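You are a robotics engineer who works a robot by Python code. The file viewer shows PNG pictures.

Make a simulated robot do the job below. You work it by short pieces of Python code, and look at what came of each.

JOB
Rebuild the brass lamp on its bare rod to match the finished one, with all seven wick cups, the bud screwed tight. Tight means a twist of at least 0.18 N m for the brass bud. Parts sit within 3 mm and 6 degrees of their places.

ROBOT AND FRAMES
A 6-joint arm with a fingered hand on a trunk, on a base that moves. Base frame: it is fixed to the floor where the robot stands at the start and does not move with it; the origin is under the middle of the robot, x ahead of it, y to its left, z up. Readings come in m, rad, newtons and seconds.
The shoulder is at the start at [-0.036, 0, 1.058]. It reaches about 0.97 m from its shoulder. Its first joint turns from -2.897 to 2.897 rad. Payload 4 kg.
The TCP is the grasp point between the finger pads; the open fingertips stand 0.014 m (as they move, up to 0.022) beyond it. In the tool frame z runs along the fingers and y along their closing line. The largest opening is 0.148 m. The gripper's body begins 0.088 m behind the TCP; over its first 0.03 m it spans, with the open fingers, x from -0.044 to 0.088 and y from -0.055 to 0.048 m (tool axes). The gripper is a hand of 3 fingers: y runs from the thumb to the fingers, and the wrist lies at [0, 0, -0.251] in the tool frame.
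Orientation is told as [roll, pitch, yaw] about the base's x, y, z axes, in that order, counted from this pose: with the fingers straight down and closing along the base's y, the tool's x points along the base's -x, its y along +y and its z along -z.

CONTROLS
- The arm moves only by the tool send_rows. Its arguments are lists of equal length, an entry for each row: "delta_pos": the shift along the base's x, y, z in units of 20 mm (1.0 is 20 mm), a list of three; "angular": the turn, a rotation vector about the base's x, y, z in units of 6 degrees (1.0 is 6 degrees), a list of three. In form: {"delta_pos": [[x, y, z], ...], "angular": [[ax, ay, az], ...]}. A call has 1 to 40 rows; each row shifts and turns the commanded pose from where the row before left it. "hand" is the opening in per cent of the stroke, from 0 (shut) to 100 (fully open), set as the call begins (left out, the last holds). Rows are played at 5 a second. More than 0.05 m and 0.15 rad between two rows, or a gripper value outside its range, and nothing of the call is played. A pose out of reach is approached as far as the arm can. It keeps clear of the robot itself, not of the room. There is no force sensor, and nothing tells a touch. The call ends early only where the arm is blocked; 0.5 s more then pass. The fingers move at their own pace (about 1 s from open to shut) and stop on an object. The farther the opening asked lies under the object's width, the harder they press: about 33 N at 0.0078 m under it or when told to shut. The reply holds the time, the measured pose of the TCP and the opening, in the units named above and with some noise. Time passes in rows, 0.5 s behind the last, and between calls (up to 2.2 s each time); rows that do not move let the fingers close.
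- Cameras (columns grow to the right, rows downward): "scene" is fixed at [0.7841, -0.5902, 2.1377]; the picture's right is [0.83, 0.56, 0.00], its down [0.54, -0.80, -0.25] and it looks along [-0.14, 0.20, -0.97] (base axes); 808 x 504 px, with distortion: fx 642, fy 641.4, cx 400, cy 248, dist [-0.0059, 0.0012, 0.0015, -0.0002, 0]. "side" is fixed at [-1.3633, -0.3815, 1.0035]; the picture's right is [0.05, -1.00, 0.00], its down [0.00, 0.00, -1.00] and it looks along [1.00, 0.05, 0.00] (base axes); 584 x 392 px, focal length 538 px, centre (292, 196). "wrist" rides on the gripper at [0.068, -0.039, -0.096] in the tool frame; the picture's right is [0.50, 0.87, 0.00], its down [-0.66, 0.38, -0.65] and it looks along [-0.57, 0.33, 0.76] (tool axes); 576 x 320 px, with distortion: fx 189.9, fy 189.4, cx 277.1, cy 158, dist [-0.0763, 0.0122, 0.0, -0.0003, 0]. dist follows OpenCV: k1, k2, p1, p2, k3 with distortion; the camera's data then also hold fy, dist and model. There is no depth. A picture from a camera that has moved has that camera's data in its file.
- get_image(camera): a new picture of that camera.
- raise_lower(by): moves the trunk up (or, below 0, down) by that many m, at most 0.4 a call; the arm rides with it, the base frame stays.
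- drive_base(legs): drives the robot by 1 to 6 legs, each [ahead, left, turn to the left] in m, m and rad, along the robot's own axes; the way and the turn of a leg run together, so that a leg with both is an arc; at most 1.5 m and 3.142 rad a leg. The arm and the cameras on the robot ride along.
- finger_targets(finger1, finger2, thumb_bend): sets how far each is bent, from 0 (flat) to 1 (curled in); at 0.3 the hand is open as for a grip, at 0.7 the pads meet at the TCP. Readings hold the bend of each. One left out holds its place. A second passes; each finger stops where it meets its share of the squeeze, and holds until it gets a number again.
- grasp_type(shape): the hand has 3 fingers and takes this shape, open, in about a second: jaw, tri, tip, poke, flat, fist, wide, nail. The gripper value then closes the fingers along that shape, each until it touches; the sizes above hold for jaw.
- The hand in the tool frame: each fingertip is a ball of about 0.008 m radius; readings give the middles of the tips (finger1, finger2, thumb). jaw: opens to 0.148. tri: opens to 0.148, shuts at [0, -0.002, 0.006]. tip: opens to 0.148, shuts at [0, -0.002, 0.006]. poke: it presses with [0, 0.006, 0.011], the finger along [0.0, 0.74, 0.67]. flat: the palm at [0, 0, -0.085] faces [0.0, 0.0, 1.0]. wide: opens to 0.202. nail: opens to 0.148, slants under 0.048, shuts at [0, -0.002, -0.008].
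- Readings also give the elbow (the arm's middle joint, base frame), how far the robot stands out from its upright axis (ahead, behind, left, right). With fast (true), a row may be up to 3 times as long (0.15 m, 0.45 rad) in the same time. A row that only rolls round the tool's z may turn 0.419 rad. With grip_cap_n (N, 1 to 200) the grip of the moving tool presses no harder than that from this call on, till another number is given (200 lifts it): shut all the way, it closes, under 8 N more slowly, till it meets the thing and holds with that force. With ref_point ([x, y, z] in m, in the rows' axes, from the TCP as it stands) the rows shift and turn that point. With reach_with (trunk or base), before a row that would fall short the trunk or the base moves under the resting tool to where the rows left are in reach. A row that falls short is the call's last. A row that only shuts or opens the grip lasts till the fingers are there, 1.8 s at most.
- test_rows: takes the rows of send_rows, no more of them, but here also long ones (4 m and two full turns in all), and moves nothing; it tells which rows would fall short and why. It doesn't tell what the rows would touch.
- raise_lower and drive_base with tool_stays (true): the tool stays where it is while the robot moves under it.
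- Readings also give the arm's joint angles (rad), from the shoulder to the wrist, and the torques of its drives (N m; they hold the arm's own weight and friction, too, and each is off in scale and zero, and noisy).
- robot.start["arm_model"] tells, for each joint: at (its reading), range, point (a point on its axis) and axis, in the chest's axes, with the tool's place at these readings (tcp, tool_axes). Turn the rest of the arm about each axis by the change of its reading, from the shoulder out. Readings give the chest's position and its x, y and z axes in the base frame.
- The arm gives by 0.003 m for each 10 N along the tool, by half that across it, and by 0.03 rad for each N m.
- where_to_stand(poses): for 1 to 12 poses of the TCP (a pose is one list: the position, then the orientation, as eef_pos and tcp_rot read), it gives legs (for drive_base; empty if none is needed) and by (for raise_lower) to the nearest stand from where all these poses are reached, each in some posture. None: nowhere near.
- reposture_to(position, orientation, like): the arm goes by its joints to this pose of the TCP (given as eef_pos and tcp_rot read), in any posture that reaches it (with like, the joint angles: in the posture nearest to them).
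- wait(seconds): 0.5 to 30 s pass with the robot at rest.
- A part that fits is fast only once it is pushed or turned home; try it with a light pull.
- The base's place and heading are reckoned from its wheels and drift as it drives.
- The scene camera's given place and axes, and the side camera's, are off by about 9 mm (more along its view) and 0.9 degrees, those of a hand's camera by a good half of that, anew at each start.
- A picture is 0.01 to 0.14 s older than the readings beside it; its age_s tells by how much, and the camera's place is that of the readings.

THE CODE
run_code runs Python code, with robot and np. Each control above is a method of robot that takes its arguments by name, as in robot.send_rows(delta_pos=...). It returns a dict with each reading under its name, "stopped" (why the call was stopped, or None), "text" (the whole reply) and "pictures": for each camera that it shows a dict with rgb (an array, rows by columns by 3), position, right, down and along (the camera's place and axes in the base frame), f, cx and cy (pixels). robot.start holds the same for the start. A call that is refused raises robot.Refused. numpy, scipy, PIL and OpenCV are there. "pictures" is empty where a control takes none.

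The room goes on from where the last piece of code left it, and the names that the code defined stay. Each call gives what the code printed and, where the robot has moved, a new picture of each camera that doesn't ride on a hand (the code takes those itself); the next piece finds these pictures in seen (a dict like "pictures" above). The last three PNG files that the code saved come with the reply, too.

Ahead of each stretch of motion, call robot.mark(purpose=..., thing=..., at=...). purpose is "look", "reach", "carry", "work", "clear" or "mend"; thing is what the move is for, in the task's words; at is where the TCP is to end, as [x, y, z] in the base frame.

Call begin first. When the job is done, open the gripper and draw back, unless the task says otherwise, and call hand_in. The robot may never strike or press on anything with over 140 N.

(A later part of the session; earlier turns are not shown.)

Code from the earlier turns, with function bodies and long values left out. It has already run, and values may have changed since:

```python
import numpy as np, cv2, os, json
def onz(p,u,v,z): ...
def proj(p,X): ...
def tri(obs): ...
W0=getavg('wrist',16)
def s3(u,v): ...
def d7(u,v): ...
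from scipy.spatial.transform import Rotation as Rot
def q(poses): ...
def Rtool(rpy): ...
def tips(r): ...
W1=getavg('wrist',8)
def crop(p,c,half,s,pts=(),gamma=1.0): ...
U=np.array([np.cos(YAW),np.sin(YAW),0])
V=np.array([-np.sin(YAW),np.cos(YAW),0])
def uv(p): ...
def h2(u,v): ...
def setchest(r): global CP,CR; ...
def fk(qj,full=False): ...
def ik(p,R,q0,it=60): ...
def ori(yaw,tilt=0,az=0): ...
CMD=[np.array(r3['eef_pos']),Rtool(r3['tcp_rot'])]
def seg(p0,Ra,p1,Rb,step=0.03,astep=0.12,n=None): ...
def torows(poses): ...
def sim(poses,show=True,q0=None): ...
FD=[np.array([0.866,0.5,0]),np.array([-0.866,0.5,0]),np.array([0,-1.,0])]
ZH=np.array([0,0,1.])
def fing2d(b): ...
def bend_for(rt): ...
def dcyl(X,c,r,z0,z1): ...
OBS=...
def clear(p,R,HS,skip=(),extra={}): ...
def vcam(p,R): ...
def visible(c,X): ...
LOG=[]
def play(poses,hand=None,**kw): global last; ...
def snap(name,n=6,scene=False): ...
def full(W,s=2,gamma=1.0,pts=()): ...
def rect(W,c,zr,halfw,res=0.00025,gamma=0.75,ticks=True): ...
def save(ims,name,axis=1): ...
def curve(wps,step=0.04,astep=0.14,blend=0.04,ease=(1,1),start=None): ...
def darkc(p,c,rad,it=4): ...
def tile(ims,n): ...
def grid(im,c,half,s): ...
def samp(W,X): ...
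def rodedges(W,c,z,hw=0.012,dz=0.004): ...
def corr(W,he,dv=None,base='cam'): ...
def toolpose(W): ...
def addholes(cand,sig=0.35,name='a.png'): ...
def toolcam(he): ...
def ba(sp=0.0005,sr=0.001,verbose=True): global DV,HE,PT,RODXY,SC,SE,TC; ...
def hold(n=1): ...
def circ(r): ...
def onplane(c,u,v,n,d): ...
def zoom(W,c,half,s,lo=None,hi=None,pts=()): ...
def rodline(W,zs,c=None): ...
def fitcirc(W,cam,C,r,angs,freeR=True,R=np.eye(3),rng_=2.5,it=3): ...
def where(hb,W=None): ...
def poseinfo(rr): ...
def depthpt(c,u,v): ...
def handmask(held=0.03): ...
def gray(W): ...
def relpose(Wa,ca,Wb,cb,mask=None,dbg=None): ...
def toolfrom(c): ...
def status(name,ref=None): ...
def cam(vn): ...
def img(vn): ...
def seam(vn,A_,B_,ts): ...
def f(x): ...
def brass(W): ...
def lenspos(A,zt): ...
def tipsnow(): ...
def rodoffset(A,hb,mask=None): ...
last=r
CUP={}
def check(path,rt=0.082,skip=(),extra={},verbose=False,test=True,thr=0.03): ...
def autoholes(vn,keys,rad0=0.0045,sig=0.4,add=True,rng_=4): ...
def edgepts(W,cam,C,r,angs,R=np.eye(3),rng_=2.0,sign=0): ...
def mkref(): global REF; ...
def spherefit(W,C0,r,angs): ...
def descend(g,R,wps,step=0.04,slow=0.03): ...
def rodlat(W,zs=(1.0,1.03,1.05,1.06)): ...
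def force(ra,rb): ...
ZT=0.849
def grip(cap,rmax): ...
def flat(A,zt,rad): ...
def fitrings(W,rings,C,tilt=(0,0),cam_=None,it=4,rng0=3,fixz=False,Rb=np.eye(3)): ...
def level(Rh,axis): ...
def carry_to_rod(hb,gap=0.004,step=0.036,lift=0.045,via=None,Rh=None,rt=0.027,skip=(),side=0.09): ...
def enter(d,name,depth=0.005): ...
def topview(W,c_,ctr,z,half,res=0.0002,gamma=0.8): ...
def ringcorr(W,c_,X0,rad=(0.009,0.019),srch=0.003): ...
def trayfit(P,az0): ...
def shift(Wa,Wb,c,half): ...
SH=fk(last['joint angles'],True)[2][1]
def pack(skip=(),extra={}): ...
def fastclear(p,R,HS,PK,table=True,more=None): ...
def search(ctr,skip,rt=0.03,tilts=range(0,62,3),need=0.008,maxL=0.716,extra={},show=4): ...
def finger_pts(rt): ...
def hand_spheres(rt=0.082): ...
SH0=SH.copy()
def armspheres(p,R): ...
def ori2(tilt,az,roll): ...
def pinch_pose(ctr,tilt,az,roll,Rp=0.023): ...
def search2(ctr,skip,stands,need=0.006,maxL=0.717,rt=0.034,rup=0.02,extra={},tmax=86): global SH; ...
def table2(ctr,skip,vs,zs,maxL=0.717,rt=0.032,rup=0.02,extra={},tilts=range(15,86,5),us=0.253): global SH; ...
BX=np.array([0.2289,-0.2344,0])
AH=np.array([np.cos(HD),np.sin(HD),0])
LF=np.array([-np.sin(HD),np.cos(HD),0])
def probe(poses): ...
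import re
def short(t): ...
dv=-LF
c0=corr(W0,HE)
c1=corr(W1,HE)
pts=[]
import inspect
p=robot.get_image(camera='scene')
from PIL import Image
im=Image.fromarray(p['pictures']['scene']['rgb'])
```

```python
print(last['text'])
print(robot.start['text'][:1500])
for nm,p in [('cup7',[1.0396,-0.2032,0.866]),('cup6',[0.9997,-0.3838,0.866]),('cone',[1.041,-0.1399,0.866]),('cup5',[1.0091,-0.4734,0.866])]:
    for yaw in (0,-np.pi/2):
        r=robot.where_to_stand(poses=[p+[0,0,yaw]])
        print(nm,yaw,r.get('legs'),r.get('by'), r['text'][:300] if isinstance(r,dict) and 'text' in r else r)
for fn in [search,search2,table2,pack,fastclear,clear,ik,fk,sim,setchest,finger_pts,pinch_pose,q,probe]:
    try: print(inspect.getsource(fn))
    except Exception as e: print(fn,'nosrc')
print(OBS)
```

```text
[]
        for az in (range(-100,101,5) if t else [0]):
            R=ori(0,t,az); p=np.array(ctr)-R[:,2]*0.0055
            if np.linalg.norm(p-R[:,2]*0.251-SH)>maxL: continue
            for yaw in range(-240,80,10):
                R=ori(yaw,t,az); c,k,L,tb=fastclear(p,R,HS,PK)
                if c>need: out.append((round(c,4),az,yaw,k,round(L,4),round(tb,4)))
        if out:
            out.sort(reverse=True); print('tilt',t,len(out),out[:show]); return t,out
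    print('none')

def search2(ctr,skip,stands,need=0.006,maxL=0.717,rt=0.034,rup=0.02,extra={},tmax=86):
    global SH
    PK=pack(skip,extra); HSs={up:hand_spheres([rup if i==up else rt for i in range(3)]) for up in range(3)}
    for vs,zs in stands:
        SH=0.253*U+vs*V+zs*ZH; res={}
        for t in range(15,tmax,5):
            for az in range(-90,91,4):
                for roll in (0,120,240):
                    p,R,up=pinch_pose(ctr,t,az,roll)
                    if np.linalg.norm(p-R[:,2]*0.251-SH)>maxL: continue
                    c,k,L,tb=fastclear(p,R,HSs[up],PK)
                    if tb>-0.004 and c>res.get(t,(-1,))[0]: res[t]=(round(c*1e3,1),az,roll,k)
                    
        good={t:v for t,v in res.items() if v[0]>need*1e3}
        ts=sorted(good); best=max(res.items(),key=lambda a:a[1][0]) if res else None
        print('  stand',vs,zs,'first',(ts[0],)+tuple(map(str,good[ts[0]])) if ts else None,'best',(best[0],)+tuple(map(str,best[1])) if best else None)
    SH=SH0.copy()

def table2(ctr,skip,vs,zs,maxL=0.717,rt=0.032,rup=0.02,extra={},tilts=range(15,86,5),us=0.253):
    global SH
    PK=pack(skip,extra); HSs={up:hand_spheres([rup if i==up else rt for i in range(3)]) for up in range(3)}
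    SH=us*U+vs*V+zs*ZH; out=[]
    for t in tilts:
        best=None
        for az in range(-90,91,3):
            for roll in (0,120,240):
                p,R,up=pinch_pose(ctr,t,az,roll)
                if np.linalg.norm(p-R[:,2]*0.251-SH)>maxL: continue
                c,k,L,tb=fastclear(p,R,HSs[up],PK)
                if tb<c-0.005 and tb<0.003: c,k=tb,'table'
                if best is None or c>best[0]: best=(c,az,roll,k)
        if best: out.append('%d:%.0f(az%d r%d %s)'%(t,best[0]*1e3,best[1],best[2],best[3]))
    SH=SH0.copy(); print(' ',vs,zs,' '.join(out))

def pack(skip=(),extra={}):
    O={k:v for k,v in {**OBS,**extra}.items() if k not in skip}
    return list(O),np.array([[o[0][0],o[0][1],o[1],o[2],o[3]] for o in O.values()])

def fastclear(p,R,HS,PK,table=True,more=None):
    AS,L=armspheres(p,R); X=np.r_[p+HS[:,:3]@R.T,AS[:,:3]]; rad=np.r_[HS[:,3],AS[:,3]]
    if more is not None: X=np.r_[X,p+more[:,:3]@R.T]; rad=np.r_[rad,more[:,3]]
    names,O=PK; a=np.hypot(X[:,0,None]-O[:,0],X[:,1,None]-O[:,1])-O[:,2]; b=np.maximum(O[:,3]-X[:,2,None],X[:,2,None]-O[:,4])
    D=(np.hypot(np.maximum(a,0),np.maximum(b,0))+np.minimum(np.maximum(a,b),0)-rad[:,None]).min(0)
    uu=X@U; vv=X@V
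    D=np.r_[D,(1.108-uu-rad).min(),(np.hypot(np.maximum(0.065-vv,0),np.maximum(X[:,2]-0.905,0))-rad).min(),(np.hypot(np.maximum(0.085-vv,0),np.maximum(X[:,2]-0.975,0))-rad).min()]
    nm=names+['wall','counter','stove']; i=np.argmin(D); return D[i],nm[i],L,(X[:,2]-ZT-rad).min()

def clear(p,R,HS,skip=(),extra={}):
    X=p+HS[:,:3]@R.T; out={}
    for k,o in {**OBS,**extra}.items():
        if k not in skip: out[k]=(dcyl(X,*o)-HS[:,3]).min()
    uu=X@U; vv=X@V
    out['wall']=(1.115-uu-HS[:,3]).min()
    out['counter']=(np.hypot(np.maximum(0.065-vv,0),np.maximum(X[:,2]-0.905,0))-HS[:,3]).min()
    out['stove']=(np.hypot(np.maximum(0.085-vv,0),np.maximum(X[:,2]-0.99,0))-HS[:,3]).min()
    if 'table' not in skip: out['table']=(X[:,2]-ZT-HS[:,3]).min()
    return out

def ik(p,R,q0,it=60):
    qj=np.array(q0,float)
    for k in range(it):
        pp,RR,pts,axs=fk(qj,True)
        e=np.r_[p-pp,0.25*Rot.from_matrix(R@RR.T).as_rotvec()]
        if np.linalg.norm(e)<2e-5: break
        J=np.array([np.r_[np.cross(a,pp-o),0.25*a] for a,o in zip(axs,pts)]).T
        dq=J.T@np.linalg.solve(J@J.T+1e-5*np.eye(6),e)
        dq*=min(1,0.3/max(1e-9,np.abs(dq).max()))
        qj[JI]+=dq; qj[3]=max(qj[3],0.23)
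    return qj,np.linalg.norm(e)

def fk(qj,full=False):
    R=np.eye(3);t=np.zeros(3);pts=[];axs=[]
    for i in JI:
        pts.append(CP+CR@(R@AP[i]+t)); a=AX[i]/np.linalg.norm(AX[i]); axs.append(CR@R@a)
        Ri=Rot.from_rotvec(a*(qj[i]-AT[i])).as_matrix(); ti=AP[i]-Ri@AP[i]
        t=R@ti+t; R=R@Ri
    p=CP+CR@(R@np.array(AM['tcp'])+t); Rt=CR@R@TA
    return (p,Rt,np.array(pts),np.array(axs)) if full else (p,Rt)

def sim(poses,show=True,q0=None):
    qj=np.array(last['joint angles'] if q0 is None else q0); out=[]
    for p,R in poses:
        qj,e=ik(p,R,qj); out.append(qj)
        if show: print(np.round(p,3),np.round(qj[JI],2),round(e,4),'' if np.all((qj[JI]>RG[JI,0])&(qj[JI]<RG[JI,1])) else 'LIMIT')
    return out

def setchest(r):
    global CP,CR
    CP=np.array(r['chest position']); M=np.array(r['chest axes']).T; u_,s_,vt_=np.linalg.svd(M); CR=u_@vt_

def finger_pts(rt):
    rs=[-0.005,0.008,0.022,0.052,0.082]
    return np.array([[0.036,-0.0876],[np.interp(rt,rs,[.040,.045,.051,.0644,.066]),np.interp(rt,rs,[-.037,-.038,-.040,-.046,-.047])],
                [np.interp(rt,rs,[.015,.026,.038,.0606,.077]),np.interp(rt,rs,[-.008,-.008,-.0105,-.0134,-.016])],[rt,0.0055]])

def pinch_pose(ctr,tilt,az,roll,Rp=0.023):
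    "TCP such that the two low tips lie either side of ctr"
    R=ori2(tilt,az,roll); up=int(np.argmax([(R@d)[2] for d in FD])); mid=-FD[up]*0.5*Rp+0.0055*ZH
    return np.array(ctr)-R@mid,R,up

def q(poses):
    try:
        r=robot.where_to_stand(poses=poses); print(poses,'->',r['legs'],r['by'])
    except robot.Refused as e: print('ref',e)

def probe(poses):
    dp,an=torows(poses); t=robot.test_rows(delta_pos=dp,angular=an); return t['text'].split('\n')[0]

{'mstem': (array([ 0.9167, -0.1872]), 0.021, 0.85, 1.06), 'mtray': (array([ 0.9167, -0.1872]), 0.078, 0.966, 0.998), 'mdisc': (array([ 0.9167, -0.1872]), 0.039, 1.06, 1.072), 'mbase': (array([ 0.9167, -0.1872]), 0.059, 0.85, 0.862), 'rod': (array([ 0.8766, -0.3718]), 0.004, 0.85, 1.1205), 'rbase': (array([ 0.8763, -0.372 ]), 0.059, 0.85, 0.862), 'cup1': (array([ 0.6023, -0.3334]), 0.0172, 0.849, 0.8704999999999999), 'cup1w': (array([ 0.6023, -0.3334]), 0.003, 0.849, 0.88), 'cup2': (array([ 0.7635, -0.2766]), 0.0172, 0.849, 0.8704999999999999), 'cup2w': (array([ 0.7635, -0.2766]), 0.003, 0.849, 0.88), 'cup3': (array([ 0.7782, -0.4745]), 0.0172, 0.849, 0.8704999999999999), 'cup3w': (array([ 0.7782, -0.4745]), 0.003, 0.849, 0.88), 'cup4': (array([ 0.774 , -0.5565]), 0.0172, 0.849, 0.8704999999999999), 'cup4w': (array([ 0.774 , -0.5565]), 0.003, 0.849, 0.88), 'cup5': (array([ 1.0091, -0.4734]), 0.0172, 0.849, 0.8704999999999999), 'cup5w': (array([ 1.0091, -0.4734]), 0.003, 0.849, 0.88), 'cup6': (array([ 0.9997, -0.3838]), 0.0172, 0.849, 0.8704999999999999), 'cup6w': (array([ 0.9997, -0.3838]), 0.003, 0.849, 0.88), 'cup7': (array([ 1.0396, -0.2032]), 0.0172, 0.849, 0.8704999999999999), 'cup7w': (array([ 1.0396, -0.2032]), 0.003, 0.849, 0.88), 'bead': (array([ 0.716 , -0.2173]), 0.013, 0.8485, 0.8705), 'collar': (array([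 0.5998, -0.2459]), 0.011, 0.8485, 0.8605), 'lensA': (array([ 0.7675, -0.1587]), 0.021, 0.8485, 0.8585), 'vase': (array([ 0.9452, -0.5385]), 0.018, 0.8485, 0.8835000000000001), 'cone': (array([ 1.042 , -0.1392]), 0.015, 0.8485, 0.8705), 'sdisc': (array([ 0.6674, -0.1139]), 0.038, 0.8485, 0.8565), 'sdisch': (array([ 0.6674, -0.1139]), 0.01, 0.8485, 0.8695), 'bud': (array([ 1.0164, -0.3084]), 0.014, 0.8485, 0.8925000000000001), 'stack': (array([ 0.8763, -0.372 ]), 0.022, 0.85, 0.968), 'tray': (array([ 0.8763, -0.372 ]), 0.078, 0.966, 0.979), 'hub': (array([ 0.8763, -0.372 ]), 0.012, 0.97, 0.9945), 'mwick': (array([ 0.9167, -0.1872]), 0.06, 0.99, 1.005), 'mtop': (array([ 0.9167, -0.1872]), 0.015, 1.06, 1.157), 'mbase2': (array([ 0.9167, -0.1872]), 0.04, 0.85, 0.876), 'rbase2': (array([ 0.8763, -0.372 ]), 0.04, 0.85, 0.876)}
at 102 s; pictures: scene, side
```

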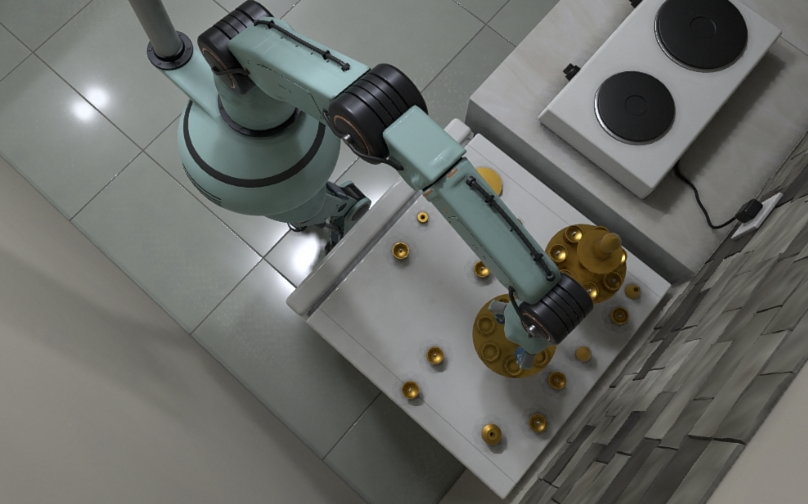

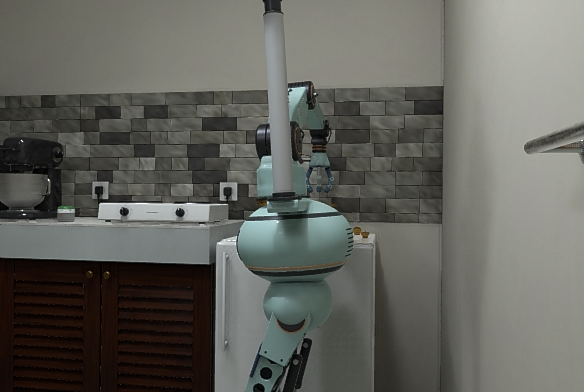

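```python
print(last['text'])
for nm,p in [('cup7',[1.0396,-0.2032,0.866]),('cup6',[0.9997,-0.3838,0.866]),('cone',[1.041,-0.1399,0.866]),('cup5',[1.0091,-0.4734,0.866]),('bud',[1.0158,-0.3085,0.87])]:
    for yaw in (0,-np.pi/2):
        try:
            r=robot.where_to_stand(poses=[p+[0,0,yaw]])
            print(nm,round(yaw,2),r.get('legs'),r.get('by'))
        except Exception as e: print(nm,e)
print(r.keys())
print(robot.start['text'][:1800])
```

```text
t: 101.6
eef_pos: [0.8763, -0.374, 1.0436]
tcp_rot: [0.001, 0.0, -1.572]
width: 0.0553
shape: tri
bend: [0.55, 0.55, 0.55]
fingertips: [[0.0307, 0.0181, 0.0059], [-0.031, 0.0173, 0.0059], [0.0005, -0.0359, 0.006]]
joint angles: [1.614, 0.925, 0.0, 0.96, 0.075, 1.262, -0.232]
joint torques: [2.05, -25.72, 0.37, -6.86, 0.06, -0.01, 0.17]
elbow: [0.5425, -0.2988, 1.3654]
joints allow a turn about the tool's z of: [3.142, -2.793]
trunk travel left (down, up): [-0.315, 0.002]
robot x, y, heading: [0.2289, -0.2344, 1.405]
stands out: [0.26, 0.26, 0.365, 0.714]
chest position: [0.2216, -0.2742, 1.1698]
chest axes: [[0.1646, 0.9838, -0.0715], [-0.9863, 0.1651, 0.0], [0.0118, 0.0705, 0.9974]]
cup7 0 None None
cup7 -1.57 None None
cup6 0 None None
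cup6 -1.57 None None
cone 0 None None
cone -1.57 None None
cup5 0 None None
cup5 -1.57 None None
bud 0 None None
bud -1.57 None None
dict_keys(['stopped', 'text', 'legs', 'by', 'pictures'])
t: 0.0
eef_pos: [0.1505, -0.3879, 1.1002]
tcp_rot: [0.0, 0.0, -0.001]
width: 0.1482
shape: jaw
bend: [0.3, 0.3, 0.3]
fingertips: [[0.0709, 0.0412, 0.006], [-0.0715, 0.0412, 0.0055], [-0.0003, -0.0824, 0.0061]]
joint angles: [1.237, 0.077, 0.0, 1.745, 0.175, 1.265, -2.855]
joint torques: [2.07, -12.74, 0.45, -7.06, 0.04, -0.06, 0.17]
elbow: [0.0504, -0.0653, 1.4195]
trunk travel left (down, up): [-0.21, 0.107]
robot x, y, heading: [0.0028, 0.0022, 0.002]
stands out: [0.26, 0.306, 0.365, 0.479]
chest position: [-0.0662, 0.0004, 1.0637]
chest axes: [[0.9846, 0.0, -0.175], [0.0, 1.0, 0.0], [0.175, 0.0, 0.9846]]
at 102 s; pictures: scene, side
```

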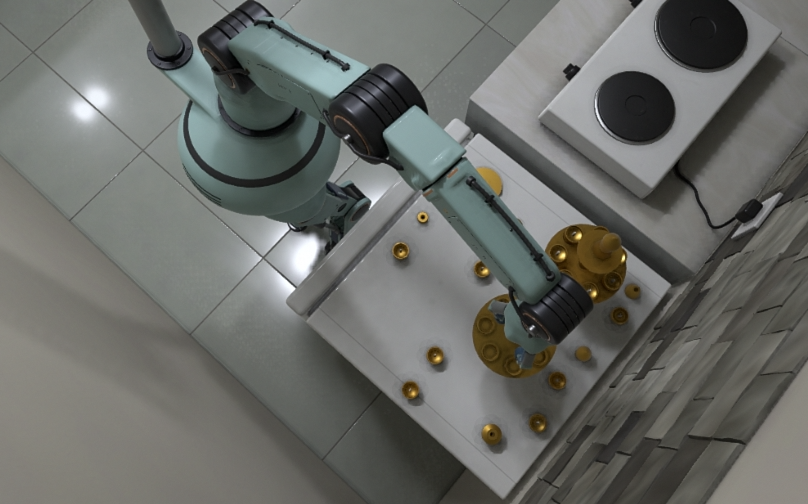

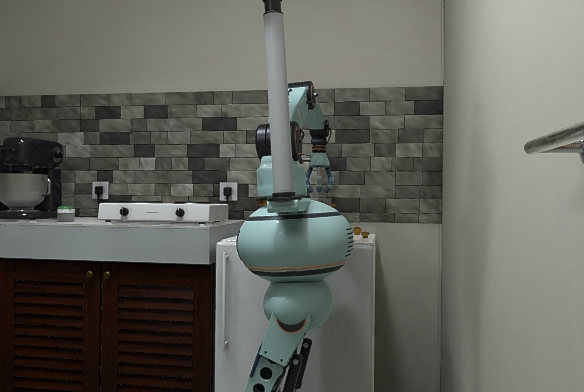

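```python
for v in (-0.2,0.0):
  for u in (0.94,0.95,0.96,0.97,0.98,0.99,1.0,1.01):
    p=u*U+v*V+0.87*ZH
    r=robot.where_to_stand(poses=[list(map(float,p))+[0,0,-1.57]])
    print(v,u,r['legs'],r['by'])
a=Image.fromarray(robot.start['pictures']['side']['rgb']); b=Image.fromarray(seen['side']['rgb'])
o=Image.new('RGB',(1500,1176)); o.paste(a.crop((100,0,350,392)).resize((750,1176),Image.LANCZOS),(0,0)); o.paste(b.crop((170,0,420,392)).resize((750,1176),Image.LANCZOS),(750,0)); o.save('prof.png')
Image.fromarray(robot.start['pictures']['scene']['rgb']).resize((1616,1008),Image.LANCZOS).save('s0.png')
for i,l in enumerate(LOG[:3]): print(l[2].get('chest position'),l[2].get('stands out'),l[2].get('robot x, y, heading'))
```

```text
-0.2 0.94 None None
-0.2 0.95 None None
-0.2 0.96 None None
-0.2 0.97 None None
-0.2 0.98 None None
-0.2 0.99 None None
-0.2 1.0 None None
-0.2 1.01 None None
0.0 0.94 [[0.45, 0.0, 0.0], [0.0, 0.0, 0.524]] -0.1
0.0 0.95 None None
0.0 0.96 None None
0.0 0.97 None None
0.0 0.98 None None
0.0 0.99 None None
0.0 1.0 None None
0.0 1.01 None None
[0.2204, -0.2747, 1.169] [0.26, 0.26, 0.365, 0.546] [0.2289, -0.2345, 1.405]
[0.2203, -0.2747, 1.169] [0.26, 0.26, 0.365, 0.665] [0.2289, -0.2344, 1.405]
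[0.2205, -0.2748, 1.169] [0.26, 0.26, 0.365, 0.618] [0.2289, -0.2345, 1.405]
at 102 s; pictures: scene, side, prof.png, s0.png
```

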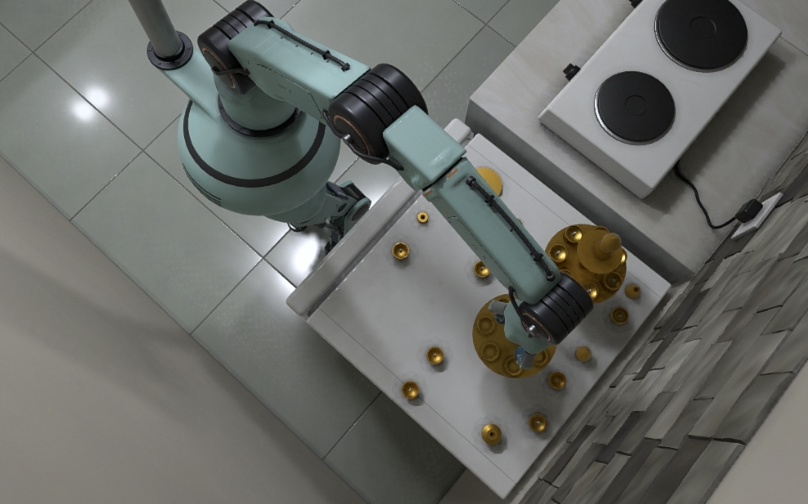

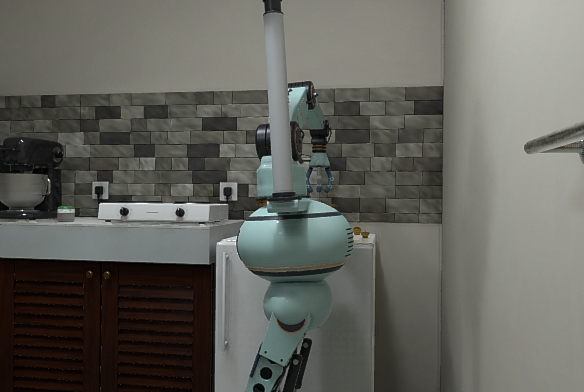

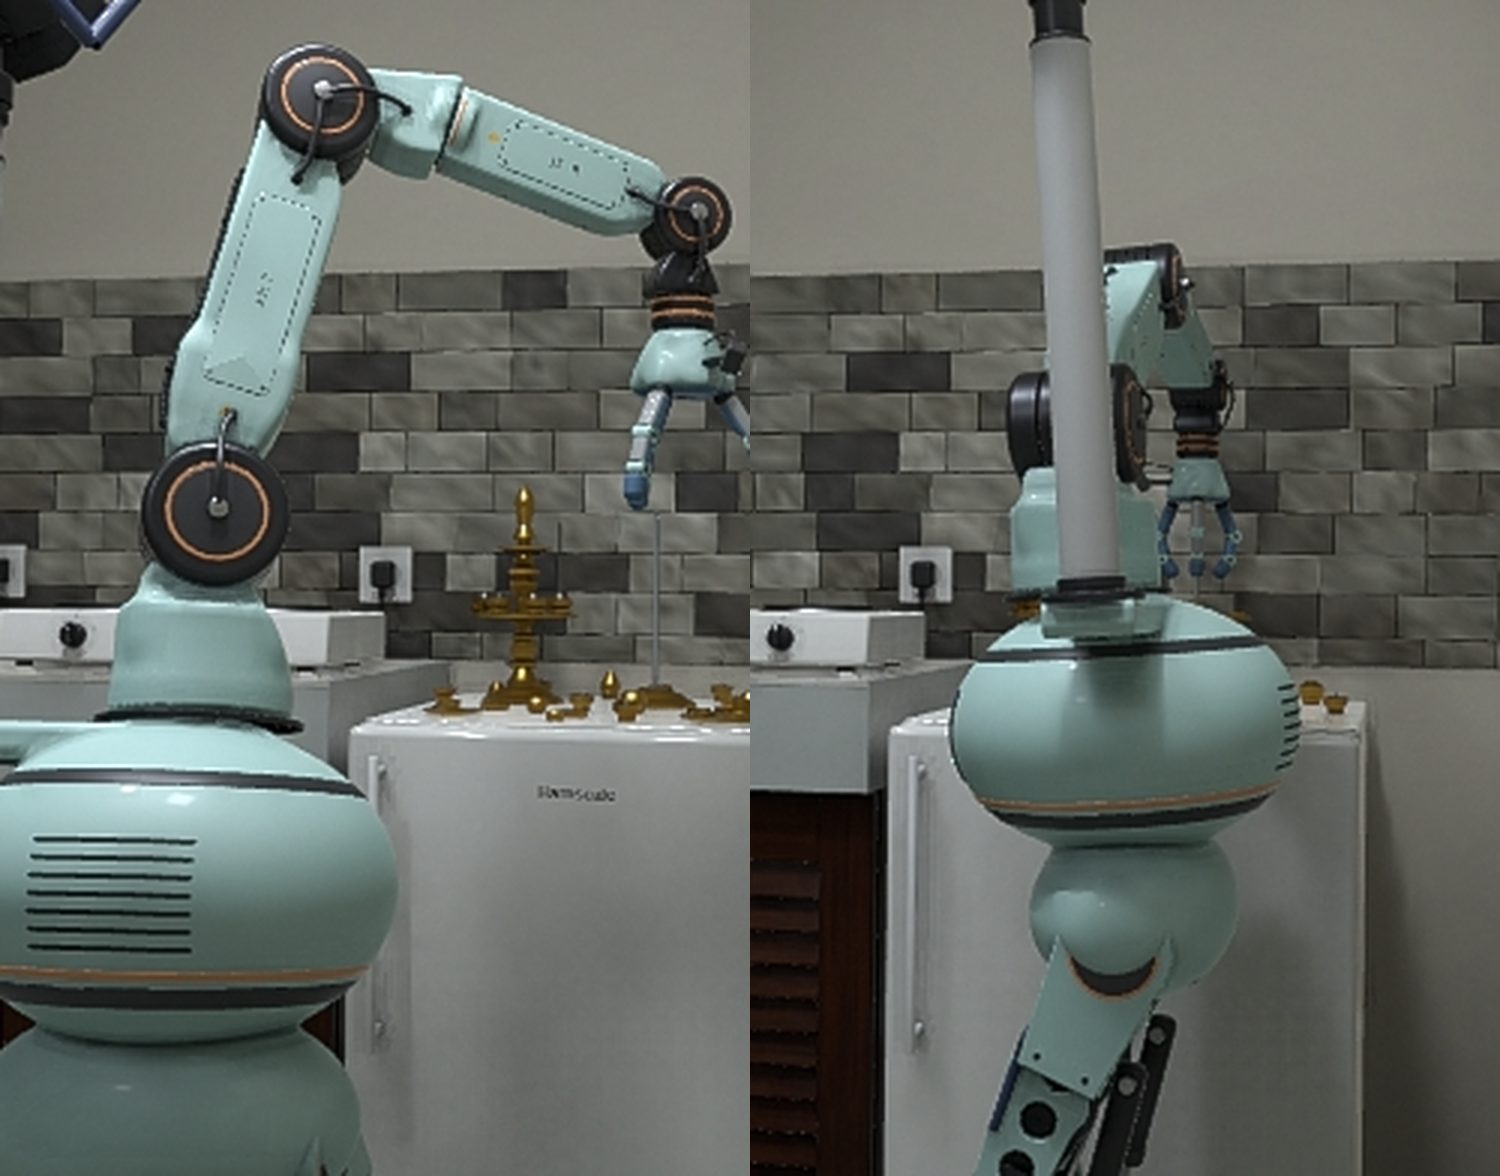

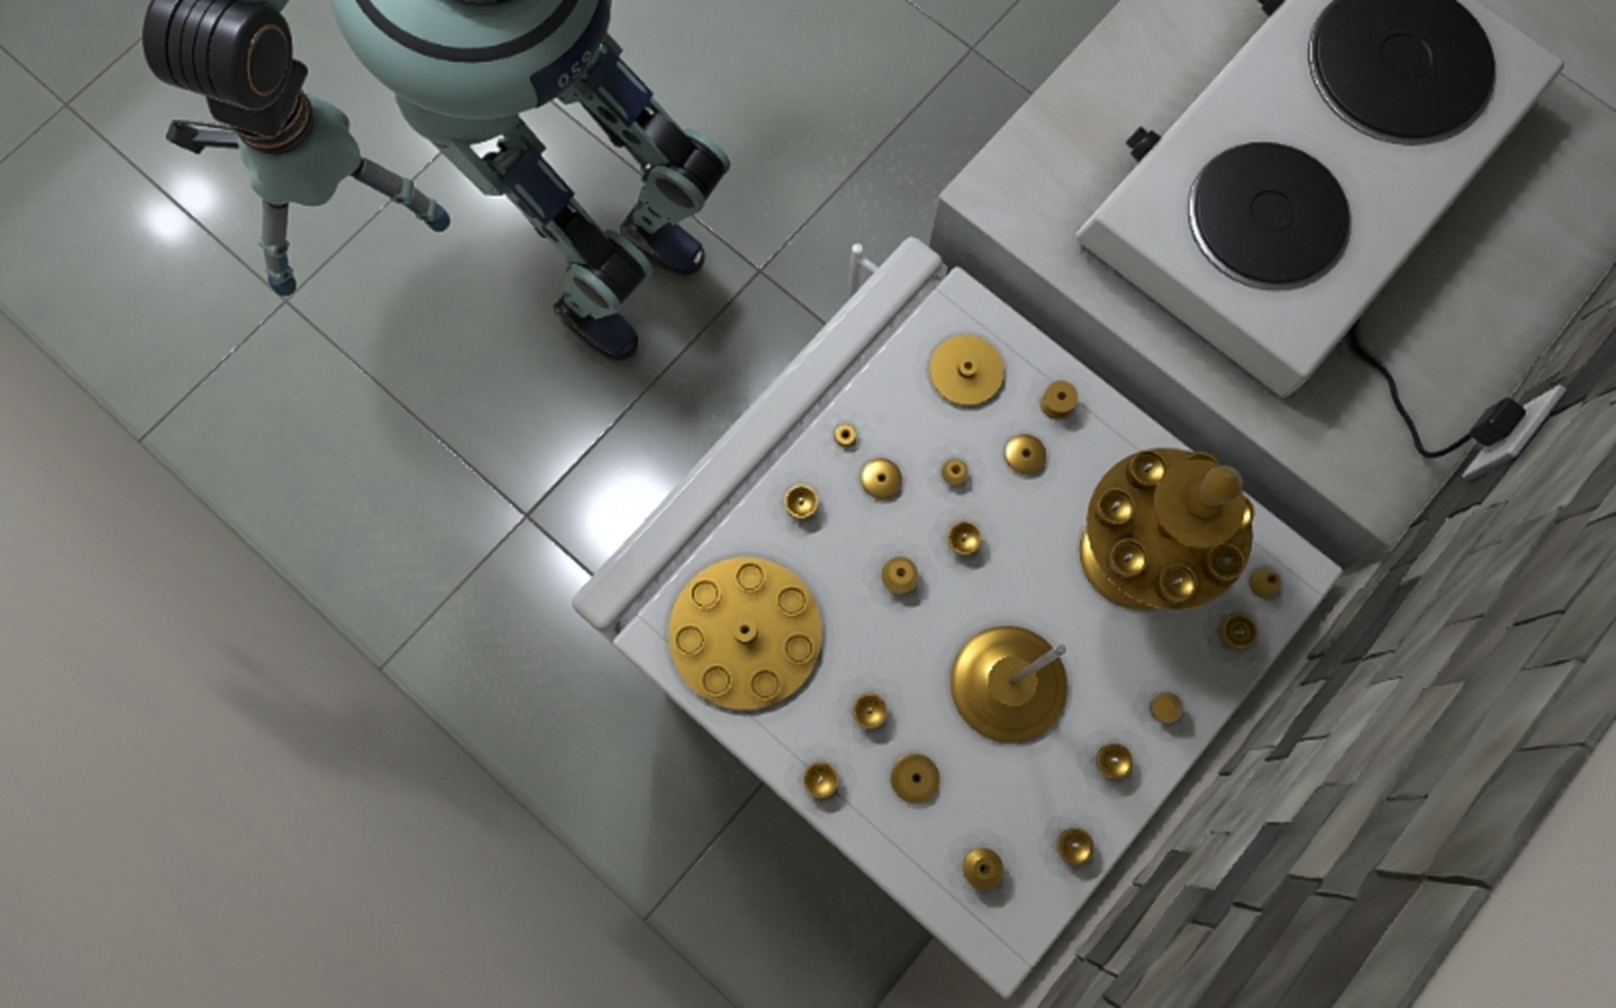

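```python
import time
t0=time.time()
FAR={'cup7':(np.r_[CUP[7] if 7 in CUP else CUP['cup7']][:2],0.864),'cup6':(OBS['cup6'][0],0.864),'cone':(OBS['cone'][0],0.859),'bud':(OBS['bud'][0],0.862)}
for nm,stands in (('cup7',(-0.3,-0.2,-0.1,0.0,0.1,0.2)),('cone',(-0.2,-0.1,0.0,0.1,0.2)),('cup6',(-0.45,-0.38,-0.3,-0.2)),('bud',(-0.3,-0.2,-0.1))):
    print(nm)
    c,z=FAR[nm]
    for vs in stands: table2(np.r_[c,z],(nm,nm+'w'),vs,1.06,us=0.285,tilts=range(10,56,5))
print(time.time()-t0)
```

```text
cup7
  -0.3 1.06 25:-23(az36 r240 mtray) 30:-17(az48 r0 mtray) 35:-12(az57 r0 mtray) 40:-9(az60 r0 mtray) 45:-11(az51 r120 mtray) 50:-13(az48 r0 mtray) 55:-22(az-48 r0 mtray)
  -0.2 1.06 20:-19(az33 r240 mtray) 25:-17(az48 r0 mtray) 30:-16(az51 r0 mtray) 35:-11(az60 r0 mtray) 40:-9(az60 r0 mtray) 45:-8(az54 r0 mtray) 50:-13(az51 r120 tray) 55:-12(az-60 r0 mtray)
  -0.1 1.06 20:-18(az36 r0 mtray) 25:-18(az45 r240 mtray) 30:-16(az51 r0 mtray) 35:-14(az54 r0 mtray) 40:-12(az57 r0 mtray) 45:-7(az60 r0 mtray) 50:-8(az-69 r0 mtray) 55:-8(az-63 r0 stove)
  0.0 1.06 20:-19(az-48 r120 mtray) 25:-17(az-60 r0 mtray) 30:-16(az-66 r0 mtray) 35:-12(az-72 r0 mtray) 40:-9(az-75 r0 mtray) 45:-6(az-75 r0 mtray) 50:-1(az-75 r0 mtray) 55:-8(az-63 r0 stove)
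  0.1 1.06 25:-21(az-54 r0 mtray) 30:-16(az-66 r0 mtray) 35:-12(az-72 r0 mtray) 40:-9(az-75 r0 mtray) 45:-3(az-78 r0 mtray) 50:-0(az-78 r0 stove) 55:-8(az-63 r0 stove)
  0.2 1.06 30:-27(az-51 r0 mtray) 35:-18(az-63 r0 mtray) 40:-14(az-69 r0 mtray) 45:-8(az-72 r0 mtray) 50:-1(az-75 r0 mtray) 55:-8(az-63 r0 stove)
cone
  -0.2 1.06 20:-12(az-12 r120 mtray) 25:-9(az-33 r0 mtray) 30:-5(az-42 r0 mtray) 35:1(az-48 r240 mtray) 40:2(az-48 r240 mtray) 45:1(az-45 r240 stove) 50:-3(az-36 r0 mtray) 55:-7(az-30 r240 stove)
  -0.1 1.06 15:-8(az-3 r120 mtray) 20:-2(az-42 r0 mtray) 25:2(az-51 r0 mtray) 30:-3(az-48 r0 counter) 35:2(az-51 r240 wall) 40:2(az-48 r240 mtray) 45:1(az-45 r240 stove) 50:-3(az-36 r0 mtray) 55:-7(az-30 r240 stove)
  0.0 1.06 15:-3(az-27 r120 mtray) 20:4(az-54 r0 mtray) 25:3(az-54 r0 stove) 30:-3(az-48 r0 counter) 35:2(az-51 r240 wall) 40:2(az-48 r240 mtray) 45:1(az-45 r240 stove) 50:-3(az-36 r0 mtray) 55:-7(az-30 r240 stove)
  0.1 1.06 20:2(az-51 r0 mtray) 25:3(az-54 r0 stove) 30:-3(az-48 r0 counter) 35:2(az-51 r240 wall) 40:2(az-48 r240 mtray) 45:1(az-45 r240 stove) 50:-3(az-36 r0 mtray) 55:-7(az-30 r240 stove)
  0.2 1.06 25:3(az-54 r0 stove) 30:-3(az-48 r0 counter) 35:2(az-51 r240 wall) 40:2(az-48 r240 mtray) 45:1(az-45 r240 stove) 50:-3(az-36 r0 mtray) 55:-7(az-30 r240 stove)
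cup6
  -0.45 1.06 20:-14(az9 r0 tray) 25:-14(az57 r240 tray) 30:-11(az63 r240 tray) 35:-6(az66 r0 tray) 40:-1(az69 r0 tray) 45:-1(az69 r0 vase) 50:0(az63 r0 tray) 55:2(az63 r120 cup5)
  -0.38 1.06 15:-15(az33 r120 tray) 20:-14(az12 r0 tray) 25:-12(az60 r240 tray) 30:-11(az63 r240 tray) 35:-6(az66 r0 tray) 40:-1(az69 r0 tray) 45:-1(az69 r0 vase) 50:0(az63 r0 tray) 55:2(az63 r120 cup5)
  -0.3 1.06 15:-14(az39 r240 tray) 20:-14(az54 r240 tray) 25:-12(az60 r240 tray) 30:-11(az63 r240 tray) 35:-10(az63 r240 tray) 40:-5(az66 r0 tray) 45:-2(az66 r0 tray) 50:0(az63 r0 tray) 55:2(az63 r120 cup5)
  -0.2 1.06 15:-14(az-51 r120 tray) 20:-13(az-66 r0 tray) 25:-12(az-72 r0 tray) 30:-7(az-78 r0 tray) 35:-12(az-78 r120 mdisc) 40:-14(az54 r0 tray) 45:-8(az57 r0 tray) 50:-7(az57 r120 tray) 55:-3(az57 r0 tray)
bud
  -0.3 1.06 15:7(az12 r240 wall) 20:7(az-27 r120 mtray) 25:2(az-18 r120 mtray) 30:-3(az-15 r120 mtray) 35:-8(az-15 r240 mtray) 40:-10(az66 r240 tray) 45:-11(az66 r0 tray) 50:-7(az69 r0 tray) 55:-3(az69 r0 tray)
  -0.2 1.06 15:7(az-27 r120 wall) 20:7(az-27 r120 mtray) 25:2(az-18 r120 mtray) 30:-3(az-15 r120 mtray) 35:-8(az-15 r240 mtray) 40:-13(az-12 r0 tray) 45:-12(az63 r0 tray) 50:-14(az63 r120 tray) 55:-15(az63 r120 tray)
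  -0.1 1.06 15:7(az-27 r120 wall) 20:7(az-27 r120 mtray) 25:2(az-18 r120 mtray) 30:-3(az-15 r120 mtray) 35:-8(az-15 r240 mtray) 40:-13(az-12 r0 tray) 45:-16(az-12 r240 mtray) 50:-18(az-12 r0 tray) 55:-20(az-12 r0 tray)
4.492435693740845
at 102 s; pictures: none, as the robot has not moved
```

```python
print(FD, CUP)
def sidepose(ctr,t,az,k,sgn,phi,e,h):
    "finger k points sideways (sgn=+1: to the left of the lean), raised by phi; part centre e from the axis at height h"
    R=ori(0,t,az); a=np.radians(az); lat=np.array([-np.sin(a),np.cos(a),0])*sgn
    z=R[:,2]; upv=np.cross(z,lat); upv*=np.sign(upv[2]+1e-9) if t>0 else 1
    d=lat*np.cos(np.radians(phi))+upv*np.sin(np.radians(phi))
    cur=R@FD[k]; ang=np.arctan2(np.cross(cur,d)@z,cur@d); R=Rot.from_rotvec(z*ang).as_matrix()@R
    p=np.r_[ctr[:2],ZT+h]-d*e-z*0.0055
    return p,R,d
def search3(nm,rp,stands,es=(0.021,0.035,0.05),tilts=range(10,76,5),maxL=0.717,hr=(0.011,0.02),skipx=(),ctr=None,verbose=True):
    global SH
    ctr=OBS[nm][0] if ctr is None else ctr
    PK=pack((nm,nm+'w')+tuple(skipx)); res=[]
    for us,vs,zs in stands:
        SH=us*U+vs*V+zs*ZH
        for e in es:
            rk=e+rp+0.008+0.004
            HSs=[hand_spheres([rk if i==k else 0.008 for i in range(3)]) for k in range(3)]
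            best=None
            for t in tilts:
                for az in range(-90,91,5):
                    for sgn in (1,-1):
                        for phi in (-15,0,10,20):
                            dz=np.sin(np.radians(phi))*np.sin(np.radians(t))
                            hin=max(0.0095+0.007*np.sin(np.radians(t)),hr[0]); hout=hin+dz*rk
                            if hout<hr[0]: hin+=hr[0]-hout; hout=hr[0]
                            if hout>hr[1] or hin>hr[1]: continue
                            h=hin+dz*e
                            p,R,d=sidepose(ctr,t,az,0,sgn,phi,e,h)
                            if np.linalg.norm(p-R[:,2]*0.251-SH)>maxL: continue
                            for k in range(3):
                                if k: p,R,d=sidepose(ctr,t,az,k,sgn,phi,e,h)
                                c,n_,L,tb=fastclear(p,R,HSs[k],PK)
                                if tb<-0.002: continue
                                if best is None or c>best[0]: best=(c,n_,t,az,k,sgn,phi,e,round(h,4),round(L,3))
            if best:
                res.append(((us,vs,zs),)+best)
                if verbose: print(nm,(us,vs,zs),'%.1f'%(best[0]*1e3),best[1:])
    SH=SH0.copy(); return res
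print(SH0@U,SH0@V)
t0=time.time()
st0=(float(SH0@U),float(SH0@V),1.168)
_=search3('cup7',0.017,[st0,(0.28,-0.22,1.06)],skipx=('bud','cup6','cup6w'))
print(time.time()-t0)
_=search3('cup6',0.017,[st0,(0.253,-0.38,1.168)],skipx=('cup5','cup5w','vase','bud'))
_=search3('bud',0.012,[st0],es=(0.016,0.03))
```

```text
[array([0.866, 0.5  , 0.   ]), array([-0.866,  0.5  ,  0.   ]), array([ 0., -1.,  0.])] {'cup1': array([ 0.6023, -0.3334,  0.87  ]), 'cup2': array([ 0.7635, -0.2766,  0.87  ]), 'cup3': array([ 0.7782, -0.4745,  0.87  ]), 'cup4': array([ 0.774 , -0.5565,  0.87  ]), 'cup5': array([ 1.0091, -0.4734,  0.87  ]), 'cup6': array([ 0.9997, -0.3838,  0.87  ]), 'cup7': array([ 1.0396, -0.2032,  0.87  ])}
0.2529025265577934 -0.21732938218916847
cup7 (0.2529025265577934, -0.21732938218916847, 1.168) -7.3 ('mtray', 40, 40, 1, 1, 0, 0.021, np.float64(0.014), np.float64(0.713))
cup7 (0.2529025265577934, -0.21732938218916847, 1.168) -0.4 ('mtray', 40, 35, 1, 1, 0, 0.035, np.float64(0.014), np.float64(0.711))
cup7 (0.2529025265577934, -0.21732938218916847, 1.168) -1.1 ('mtray', 40, 25, 0, 1, 0, 0.05, np.float64(0.014), np.float64(0.697))
cup7 (0.28, -0.22, 1.06) 0.9 ('wall', 35, 50, 0, 1, 0, 0.021, np.float64(0.0135), np.float64(0.712))
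cup7 (0.28, -0.22, 1.06) -0.4 ('mtray', 40, 35, 1, 1, 0, 0.035, np.float64(0.014), np.float64(0.676))
cup7 (0.28, -0.22, 1.06) -0.7 ('mtray', 30, 25, 1, 1, 10, 0.05, np.float64(0.0173), np.float64(0.687))
4.609046697616577
cup6 (0.2529025265577934, -0.21732938218916847, 1.168) -9.8 ('tray', 30, -50, 0, -1, 0, 0.021, np.float64(0.013), np.float64(0.712))
cup6 (0.2529025265577934, -0.21732938218916847, 1.168) -2.4 ('tray', 30, -45, 1, -1, -15, 0.035, np.float64(0.0148), np.float64(0.717))
cup6 (0.2529025265577934, -0.21732938218916847, 1.168) 3.5 ('tray', 40, 30, 0, 1, 0, 0.05, np.float64(0.014), np.float64(0.715))
cup6 (0.253, -0.38, 1.168) -2.9 ('tray', 40, 45, 1, 1, 0, 0.021, np.float64(0.014), np.float64(0.707))
cup6 (0.253, -0.38, 1.168) 3.3 ('tray', 40, 40, 0, 1, 0, 0.035, np.float64(0.014), np.float64(0.705))
cup6 (0.253, -0.38, 1.168) 10.4 ('tray', 40, 35, 1, 1, 0, 0.05, np.float64(0.014), np.float64(0.703))
bud (0.2529025265577934, -0.21732938218916847, 1.168) 1.4 ('tray', 20, 10, 0, -1, -15, 0.016, np.float64(0.0131), np.float64(0.71))
bud (0.2529025265577934, -0.21732938218916847, 1.168) -2.2 ('mtray', 20, 25, 0, -1, -15, 0.03, np.float64(0.0131), np.float64(0.711))
at 102 s; pictures: none, as the robot has not moved
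```

```python
for st in [st0,(0.253,-0.1,1.168),(0.253,0.0,1.168),(0.26,0.2,1.168),(0.285,0.2,1.06)]:
    _=search3('cone',0.013,[st],es=(0.017,0.03,0.045,0.057),hr=(0.0095,0.016),tilts=range(10,66,5))
for st in [(0.253,-0.3,1.168),(0.253,-0.1,1.168),(0.26,0.2,1.168),(0.285,0.2,1.06)]:
    _=search3('cup7',0.017,[st],es=(0.035,0.053),skipx=('bud','cup6','cup6w','cone'),tilts=range(10,66,5))
```

```text
cone (0.2529025265577934, -0.21732938218916847, 1.168) -5.3 ('mtray', 40, -25, 0, -1, 0, 0.017, np.float64(0.014), np.float64(0.708))
cone (0.2529025265577934, -0.21732938218916847, 1.168) 2.7 ('counter', 40, -25, 0, -1, 0, 0.03, np.float64(0.014), np.float64(0.717))
cone (0.2529025265577934, -0.21732938218916847, 1.168) 1.1 ('mtray', 35, -10, 0, -1, 0, 0.045, np.float64(0.0135), np.float64(0.707))
cone (0.2529025265577934, -0.21732938218916847, 1.168) -2.2 ('counter', 30, 0, 2, -1, 0, 0.057, np.float64(0.013), np.float64(0.711))
cone (0.253, -0.1, 1.168) 5.2 ('counter', 40, -35, 0, -1, 0, 0.017, np.float64(0.014), np.float64(0.692))
cone (0.253, -0.1, 1.168) 5.7 ('counter', 30, -25, 0, -1, 0, 0.03, np.float64(0.013), np.float64(0.707))
cone (0.253, -0.1, 1.168) 3.1 ('counter', 25, -10, 0, -1, 0, 0.045, np.float64(0.0125), np.float64(0.709))
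cone (0.253, -0.1, 1.168) -2.2 ('counter', 30, 0, 2, -1, 0, 0.057, np.float64(0.013), np.float64(0.681))
cone (0.253, 0.0, 1.168) 7.1 ('counter', 30, -40, 0, -1, 0, 0.017, np.float64(0.013), np.float64(0.708))
cone (0.253, 0.0, 1.168) 6.9 ('counter', 25, -25, 0, -1, 0, 0.03, np.float64(0.0125), np.float64(0.71))
cone (0.253, 0.0, 1.168) 6.9 ('mtray', 20, -5, 0, -1, 0, 0.045, np.float64(0.0119), np.float64(0.713))
cone (0.253, 0.0, 1.168) -2.2 ('counter', 30, 0, 2, -1, 0, 0.057, np.float64(0.013), np.float64(0.67))
cone (0.26, 0.2, 1.168) 7.1 ('counter', 30, -40, 0, -1, 0, 0.017, np.float64(0.013), np.float64(0.711))
cone (0.26, 0.2, 1.168) 5.7 ('counter', 30, -25, 0, -1, 0, 0.03, np.float64(0.013), np.float64(0.701))
cone (0.26, 0.2, 1.168) 3.1 ('counter', 25, -10, 0, -1, 0, 0.045, np.float64(0.0125), np.float64(0.71))
cone (0.26, 0.2, 1.168) -2.2 ('counter', 30, 0, 2, -1, 0, 0.057, np.float64(0.013), np.float64(0.686))
cone (0.285, 0.2, 1.06) 9.6 ('mtray', 30, -75, 2, 1, 0, 0.017, np.float64(0.013), np.float64(0.712))
cone (0.285, 0.2, 1.06) 8.7 ('counter', 20, -30, 0, -1, 10, 0.03, np.float64(0.0137), np.float64(0.711))
cone (0.285, 0.2, 1.06) 6.9 ('mtray', 20, -5, 0, -1, 0, 0.045, np.float64(0.0119), np.float64(0.701))
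cone (0.285, 0.2, 1.06) -1.3 ('mtray', 35, -85, 1, 1, 0, 0.057, np.float64(0.0135), np.float64(0.686))
cup7 (0.253, -0.3, 1.168) -0.4 ('mtray', 40, 35, 1, 1, 0, 0.035, np.float64(0.014), np.float64(0.716))
cup7 (0.253, -0.3, 1.168) -0.6 ('wall', 40, 25, 0, 1, 0, 0.053, np.float64(0.014), np.float64(0.704))
cup7 (0.253, -0.1, 1.168) -7.6 ('mtray', 40, 30, 1, 1, 0, 0.035, np.float64(0.014), np.float64(0.708))
cup7 (0.253, -0.1, 1.168) -0.6 ('wall', 40, 25, 0, 1, 0, 0.053, np.float64(0.014), np.float64(0.708))
cup7 (0.26, 0.2, 1.168) -7.3 ('mtray', 40, -45, 0, -1, 0, 0.035, np.float64(0.014), np.float64(0.714))
cup7 (0.26, 0.2, 1.168) -2.4 ('wall', 40, -40, 2, -1, 0, 0.053, np.float64(0.014), np.float64(0.712))
cup7 (0.285, 0.2, 1.06) -0.2 ('mtray', 40, -50, 0, -1, 0, 0.035, np.float64(0.014), np.float64(0.691))
cup7 (0.285, 0.2, 1.06) -2.4 ('wall', 40, -40, 2, -1, 0, 0.053, np.float64(0.014), np.float64(0.679))
at 102 s; pictures: none, as the robot has not moved
```

```python
from scipy.optimize import minimize
def hand_spheres(rt=0.082):
    S=[]; rts=[rt]*3 if np.isscalar(rt) else rt
    for d,rt in zip(FD,rts):
        f=finger_pts(rt)
        for i in range(3):
            for t in ((0,0.25,0.5,0.75) if i<2 else (0,0.5)): 
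                a=f[i]*(1-t)+f[i+1]*t; S.append(np.r_[a[0]*d+a[1]*ZH,0.011 if i<2 else 0.0098])
        S.append(np.r_[f[3][0]*d+f[3][1]*ZH,0.0085])
    hexv=[np.array([np.cos(a),np.sin(a),0]) for a in np.radians(np.arange(30,391,60))]
    for z,rr,sr in ((-0.098,0.037,0.011),(-0.106,0.037,0.011),(-0.114,0.036,0.011),(-0.127,0.029,0.012)):
        for a,b in zip(hexv[:-1],hexv[1:]):
            for t in (0,0.25,0.5,0.75): S.append(np.r_[(a*(1-t)+b*t)*rr+z*ZH,sr])
    for a in np.arange(0,360,60): S.append([0.02*np.cos(np.radians(a)),0.02*np.sin(np.radians(a)),-0.099,0.012])
    S.append([0,0,-0.1,0.013])
    for z,sr in ((-0.14,.032),(-0.15,.031),(-0.16,.031),(-0.17,.033),(-0.18,.036),(-0.2,.04),(-0.22,.042)): S.append([0,0,z,sr])
    S.append([0,0,-0.251,0.054])
    cd=np.array([0.866,-0.5,0])
    S.append(np.r_[0.058*cd-0.117*ZH,0.009]); S.append(np.r_[0.07*cd-0.114*ZH,0.009]); S.append(np.r_[0.086*cd-0.106*ZH,0.017])
    return np.array(S)
def optside(nm,rp,k,sgn,x0,skipx=(),hr=(0.011,0.02),gap=0.004,maxL=0.717,ctr=None,emin=None,extra={}):
    ctr=OBS[nm][0] if ctr is None else ctr; PK=pack((nm,nm+'w')+tuple(skipx),extra); emin=rp+0.004+0.002 if emin is None else emin
    def ev(x):
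        t,az,phi,e,h=x; e/=1e3; h/=1e3; rk=e+rp+0.008+gap
        p,R,d=sidepose(ctr,t,az,k,sgn,phi,e,h); HS=hand_spheres([min(rk,0.082) if i==k else 0.008 for i in range(3)])
        c,n_,L,tb=fastclear(p,R,HS,PK)
        hin=h-d[2]*e; hout=hin+d[2]*rk
        pen=max(0,L-maxL)+max(0,0.001-tb)+max(0,rk-0.082)+max(0,emin-e)+sum(max(0,hr[0]-a)+max(0,a-hr[1]) for a in (hin,hout))
        return c,n_,L,tb,hin,hout,pen
    f=lambda x:(lambda r:(-r[0]+5*r[6])*1e3)(ev(x))
    best=None
    for it in range(3):
        x=np.array(x0 if best is None else best.x,float)
        r=minimize(f,x,method='Nelder-Mead',options=dict(initial_simplex=np.r_[[x],x+np.diag([4,6,5,6,2.])*(-1)**it],maxfev=350,xatol=0.1,fatol=0.02))
        if best is None or r.fun<best.fun: best=r
    c,n_,L,tb,hin,hout,pen=ev(best.x)
    print(nm,'k',k,'sgn',sgn,'clear %.1f %s L %.4f tb %.1f hin %.1f hout %.1f pen %.1f'%(c*1e3,n_,L,tb*1e3,hin*1e3,hout*1e3,pen*1e3),np.round(best.x,1)); return best.x
for us,vs,zs in (st0,(0.26,-0.2,1.168),(0.28,-0.2,1.06)):
    SH=us*U+vs*V+zs*ZH; print(us,vs,zs)
    for k in range(3): optside('cup7',0.017,k,1,(33,27,3,50,15),skipx=('bud','cup6','cup6w','cone'))
    for k in range(3): optside('cone',0.013,k,-1,(38,-22,0,32,13),hr=(0.0095,0.016))
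    for k in range(3): optside('cup6',0.017,k,1,(40,30,0,50,15),skipx=('cup5','cup5w','vase','bud'))
SH=SH0.copy()
```

```text
0.2529025265577934 -0.21732938218916847 1.168
cup7 k 0 sgn 1 clear 1.4 mtray L 0.7021 tb 1.0 hin 15.8 hout 18.5 pen 0.0 [40.8 30.3  3.3 44.  17.4]
cup7 k 1 sgn 1 clear 1.4 mtray L 0.7018 tb 1.2 hin 15.9 hout 18.5 pen 0.0 [40.8 30.   3.1 44.4 17.5]
cup7 k 2 sgn 1 clear 1.4 wall L 0.7018 tb 1.0 hin 15.8 hout 18.6 pen 0.0 [40.8 30.   3.3 44.4 17.5]
cone k 0 sgn -1 clear 4.5 mtray L 0.7170 tb 1.0 hin 14.6 hout 15.5 pen 0.0 [ 37.6 -22.4   1.5  32.1  15.1]
cone k 1 sgn -1 clear -17.0 stove L 0.7155 tb 1.5 hin 15.0 hout 15.0 pen 0.0 [ 38. -22.   0.  32.  15.]
cone k 2 sgn -1 clear 4.5 mtray L 0.7170 tb 1.0 hin 14.6 hout 15.5 pen 0.0 [ 37.7 -22.6   1.5  31.9  15.1]
cup6 k 0 sgn 1 clear 17.5 wall L 0.7169 tb 1.0 hin 20.0 hout 14.6 pen 0.0 [53.7 35.8 -5.  48.3 16.6]
cup6 k 1 sgn 1 clear 16.9 wall L 0.7118 tb 1.0 hin 20.0 hout 15.4 pen 0.0 [53.3 33.4 -4.1 51.6 17.1]
cup6 k 2 sgn 1 clear 14.4 tray L 0.7159 tb 2.0 hin 19.5 hout 16.7 pen 0.0 [49.1 33.3 -2.6 53.  17.7]
0.26 -0.2 1.168
cup7 k 0 sgn 1 clear 1.3 wall L 0.7152 tb 1.1 hin 13.0 hout 20.0 pen 0.0 [26.5 21.3 11.  53.  17.5]
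cup7 k 1 sgn 1 clear 1.1 wall L 0.7117 tb 1.4 hin 13.5 hout 19.9 pen 0.0 [28.  21.6  9.8 52.5 17.6]
cup7 k 2 sgn 1 clear 1.3 wall L 0.7152 tb 1.1 hin 13.0 hout 20.0 pen 0.0 [26.5 21.3 11.  53.  17.5]
cone k 0 sgn -1 clear 6.7 counter L 0.7169 tb 1.0 hin 13.2 hout 15.4 pen 0.0 [ 30.6 -18.7   4.   36.3  14.5]
cone k 1 sgn -1 clear -17.0 stove L 0.7026 tb 1.5 hin 15.0 hout 15.0 pen 0.0 [ 38. -22.   0.  32.  15.]
cone k 2 sgn -1 clear 6.4 counter L 0.7170 tb 1.0 hin 13.4 hout 16.0 pen 0.0 [ 32.6 -23.1   4.7  32.4  14.8]
cup6 k 0 sgn 1 clear 18.2 wall L 0.7170 tb 1.0 hin 20.0 hout 12.0 pen 0.0 [55.  36.4 -7.3 47.2 15.1]
cup6 k 1 sgn 1 clear 18.2 wall L 0.7170 tb 1.0 hin 20.0 hout 12.0 pen 0.0 [55.1 36.4 -7.4 47.2 15. ]
cup6 k 2 sgn 1 clear 13.4 wall L 0.7164 tb 3.4 hin 20.0 hout 14.7 pen 0.0 [47.9 33.5 -5.  52.6 16.6]
0.28 -0.2 1.06
cup7 k 0 sgn 1 clear 1.2 wall L 0.6825 tb 1.0 hin 13.3 hout 20.0 pen 0.0 [30.2 22.5  9.4 53.  17.6]
cup7 k 1 sgn 1 clear 1.2 mtray L 0.6880 tb 1.4 hin 13.4 hout 19.9 pen 0.0 [27.9 21.4  9.8 52.9 17.6]
cup7 k 2 sgn 1 clear 1.1 mtray L 0.6857 tb 1.0 hin 13.1 hout 19.9 pen 0.0 [28.8 21.8  9.9 53.  17.5]
cone k 0 sgn -1 clear 11.2 counter L 0.7170 tb 1.0 hin 12.6 hout 16.0 pen 0.0 [ 24.3 -22.9   8.4  31.2  14.5]
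cone k 1 sgn -1 clear -17.0 stove L 0.6766 tb 1.5 hin 15.0 hout 15.0 pen 0.0 [ 38. -22.   0.  32.  15.]
cone k 2 sgn -1 clear 10.4 mtray L 0.7170 tb 1.0 hin 12.8 hout 16.0 pen 0.0 [ 25.8 -26.8   8.1  27.9  14.5]
cup6 k 0 sgn 1 clear 19.6 rbase L 0.7001 tb 1.0 hin 19.5 hout 11.4 pen 0.0 [54.3 42.7 -8.4 40.  14.8]
cup6 k 1 sgn 1 clear 19.0 tray L 0.6901 tb 1.0 hin 20.0 hout 11.5 pen 0.0 [55.4 39.1 -8.1 44.  14.9]
cup6 k 2 sgn 1 clear 13.9 wall L 0.6925 tb 3.4 hin 20.0 hout 16.2 pen 0.0 [47.5 36.3 -3.8 48.9 17.6]
at 102 s; pictures: none, as the robot has not moved
```

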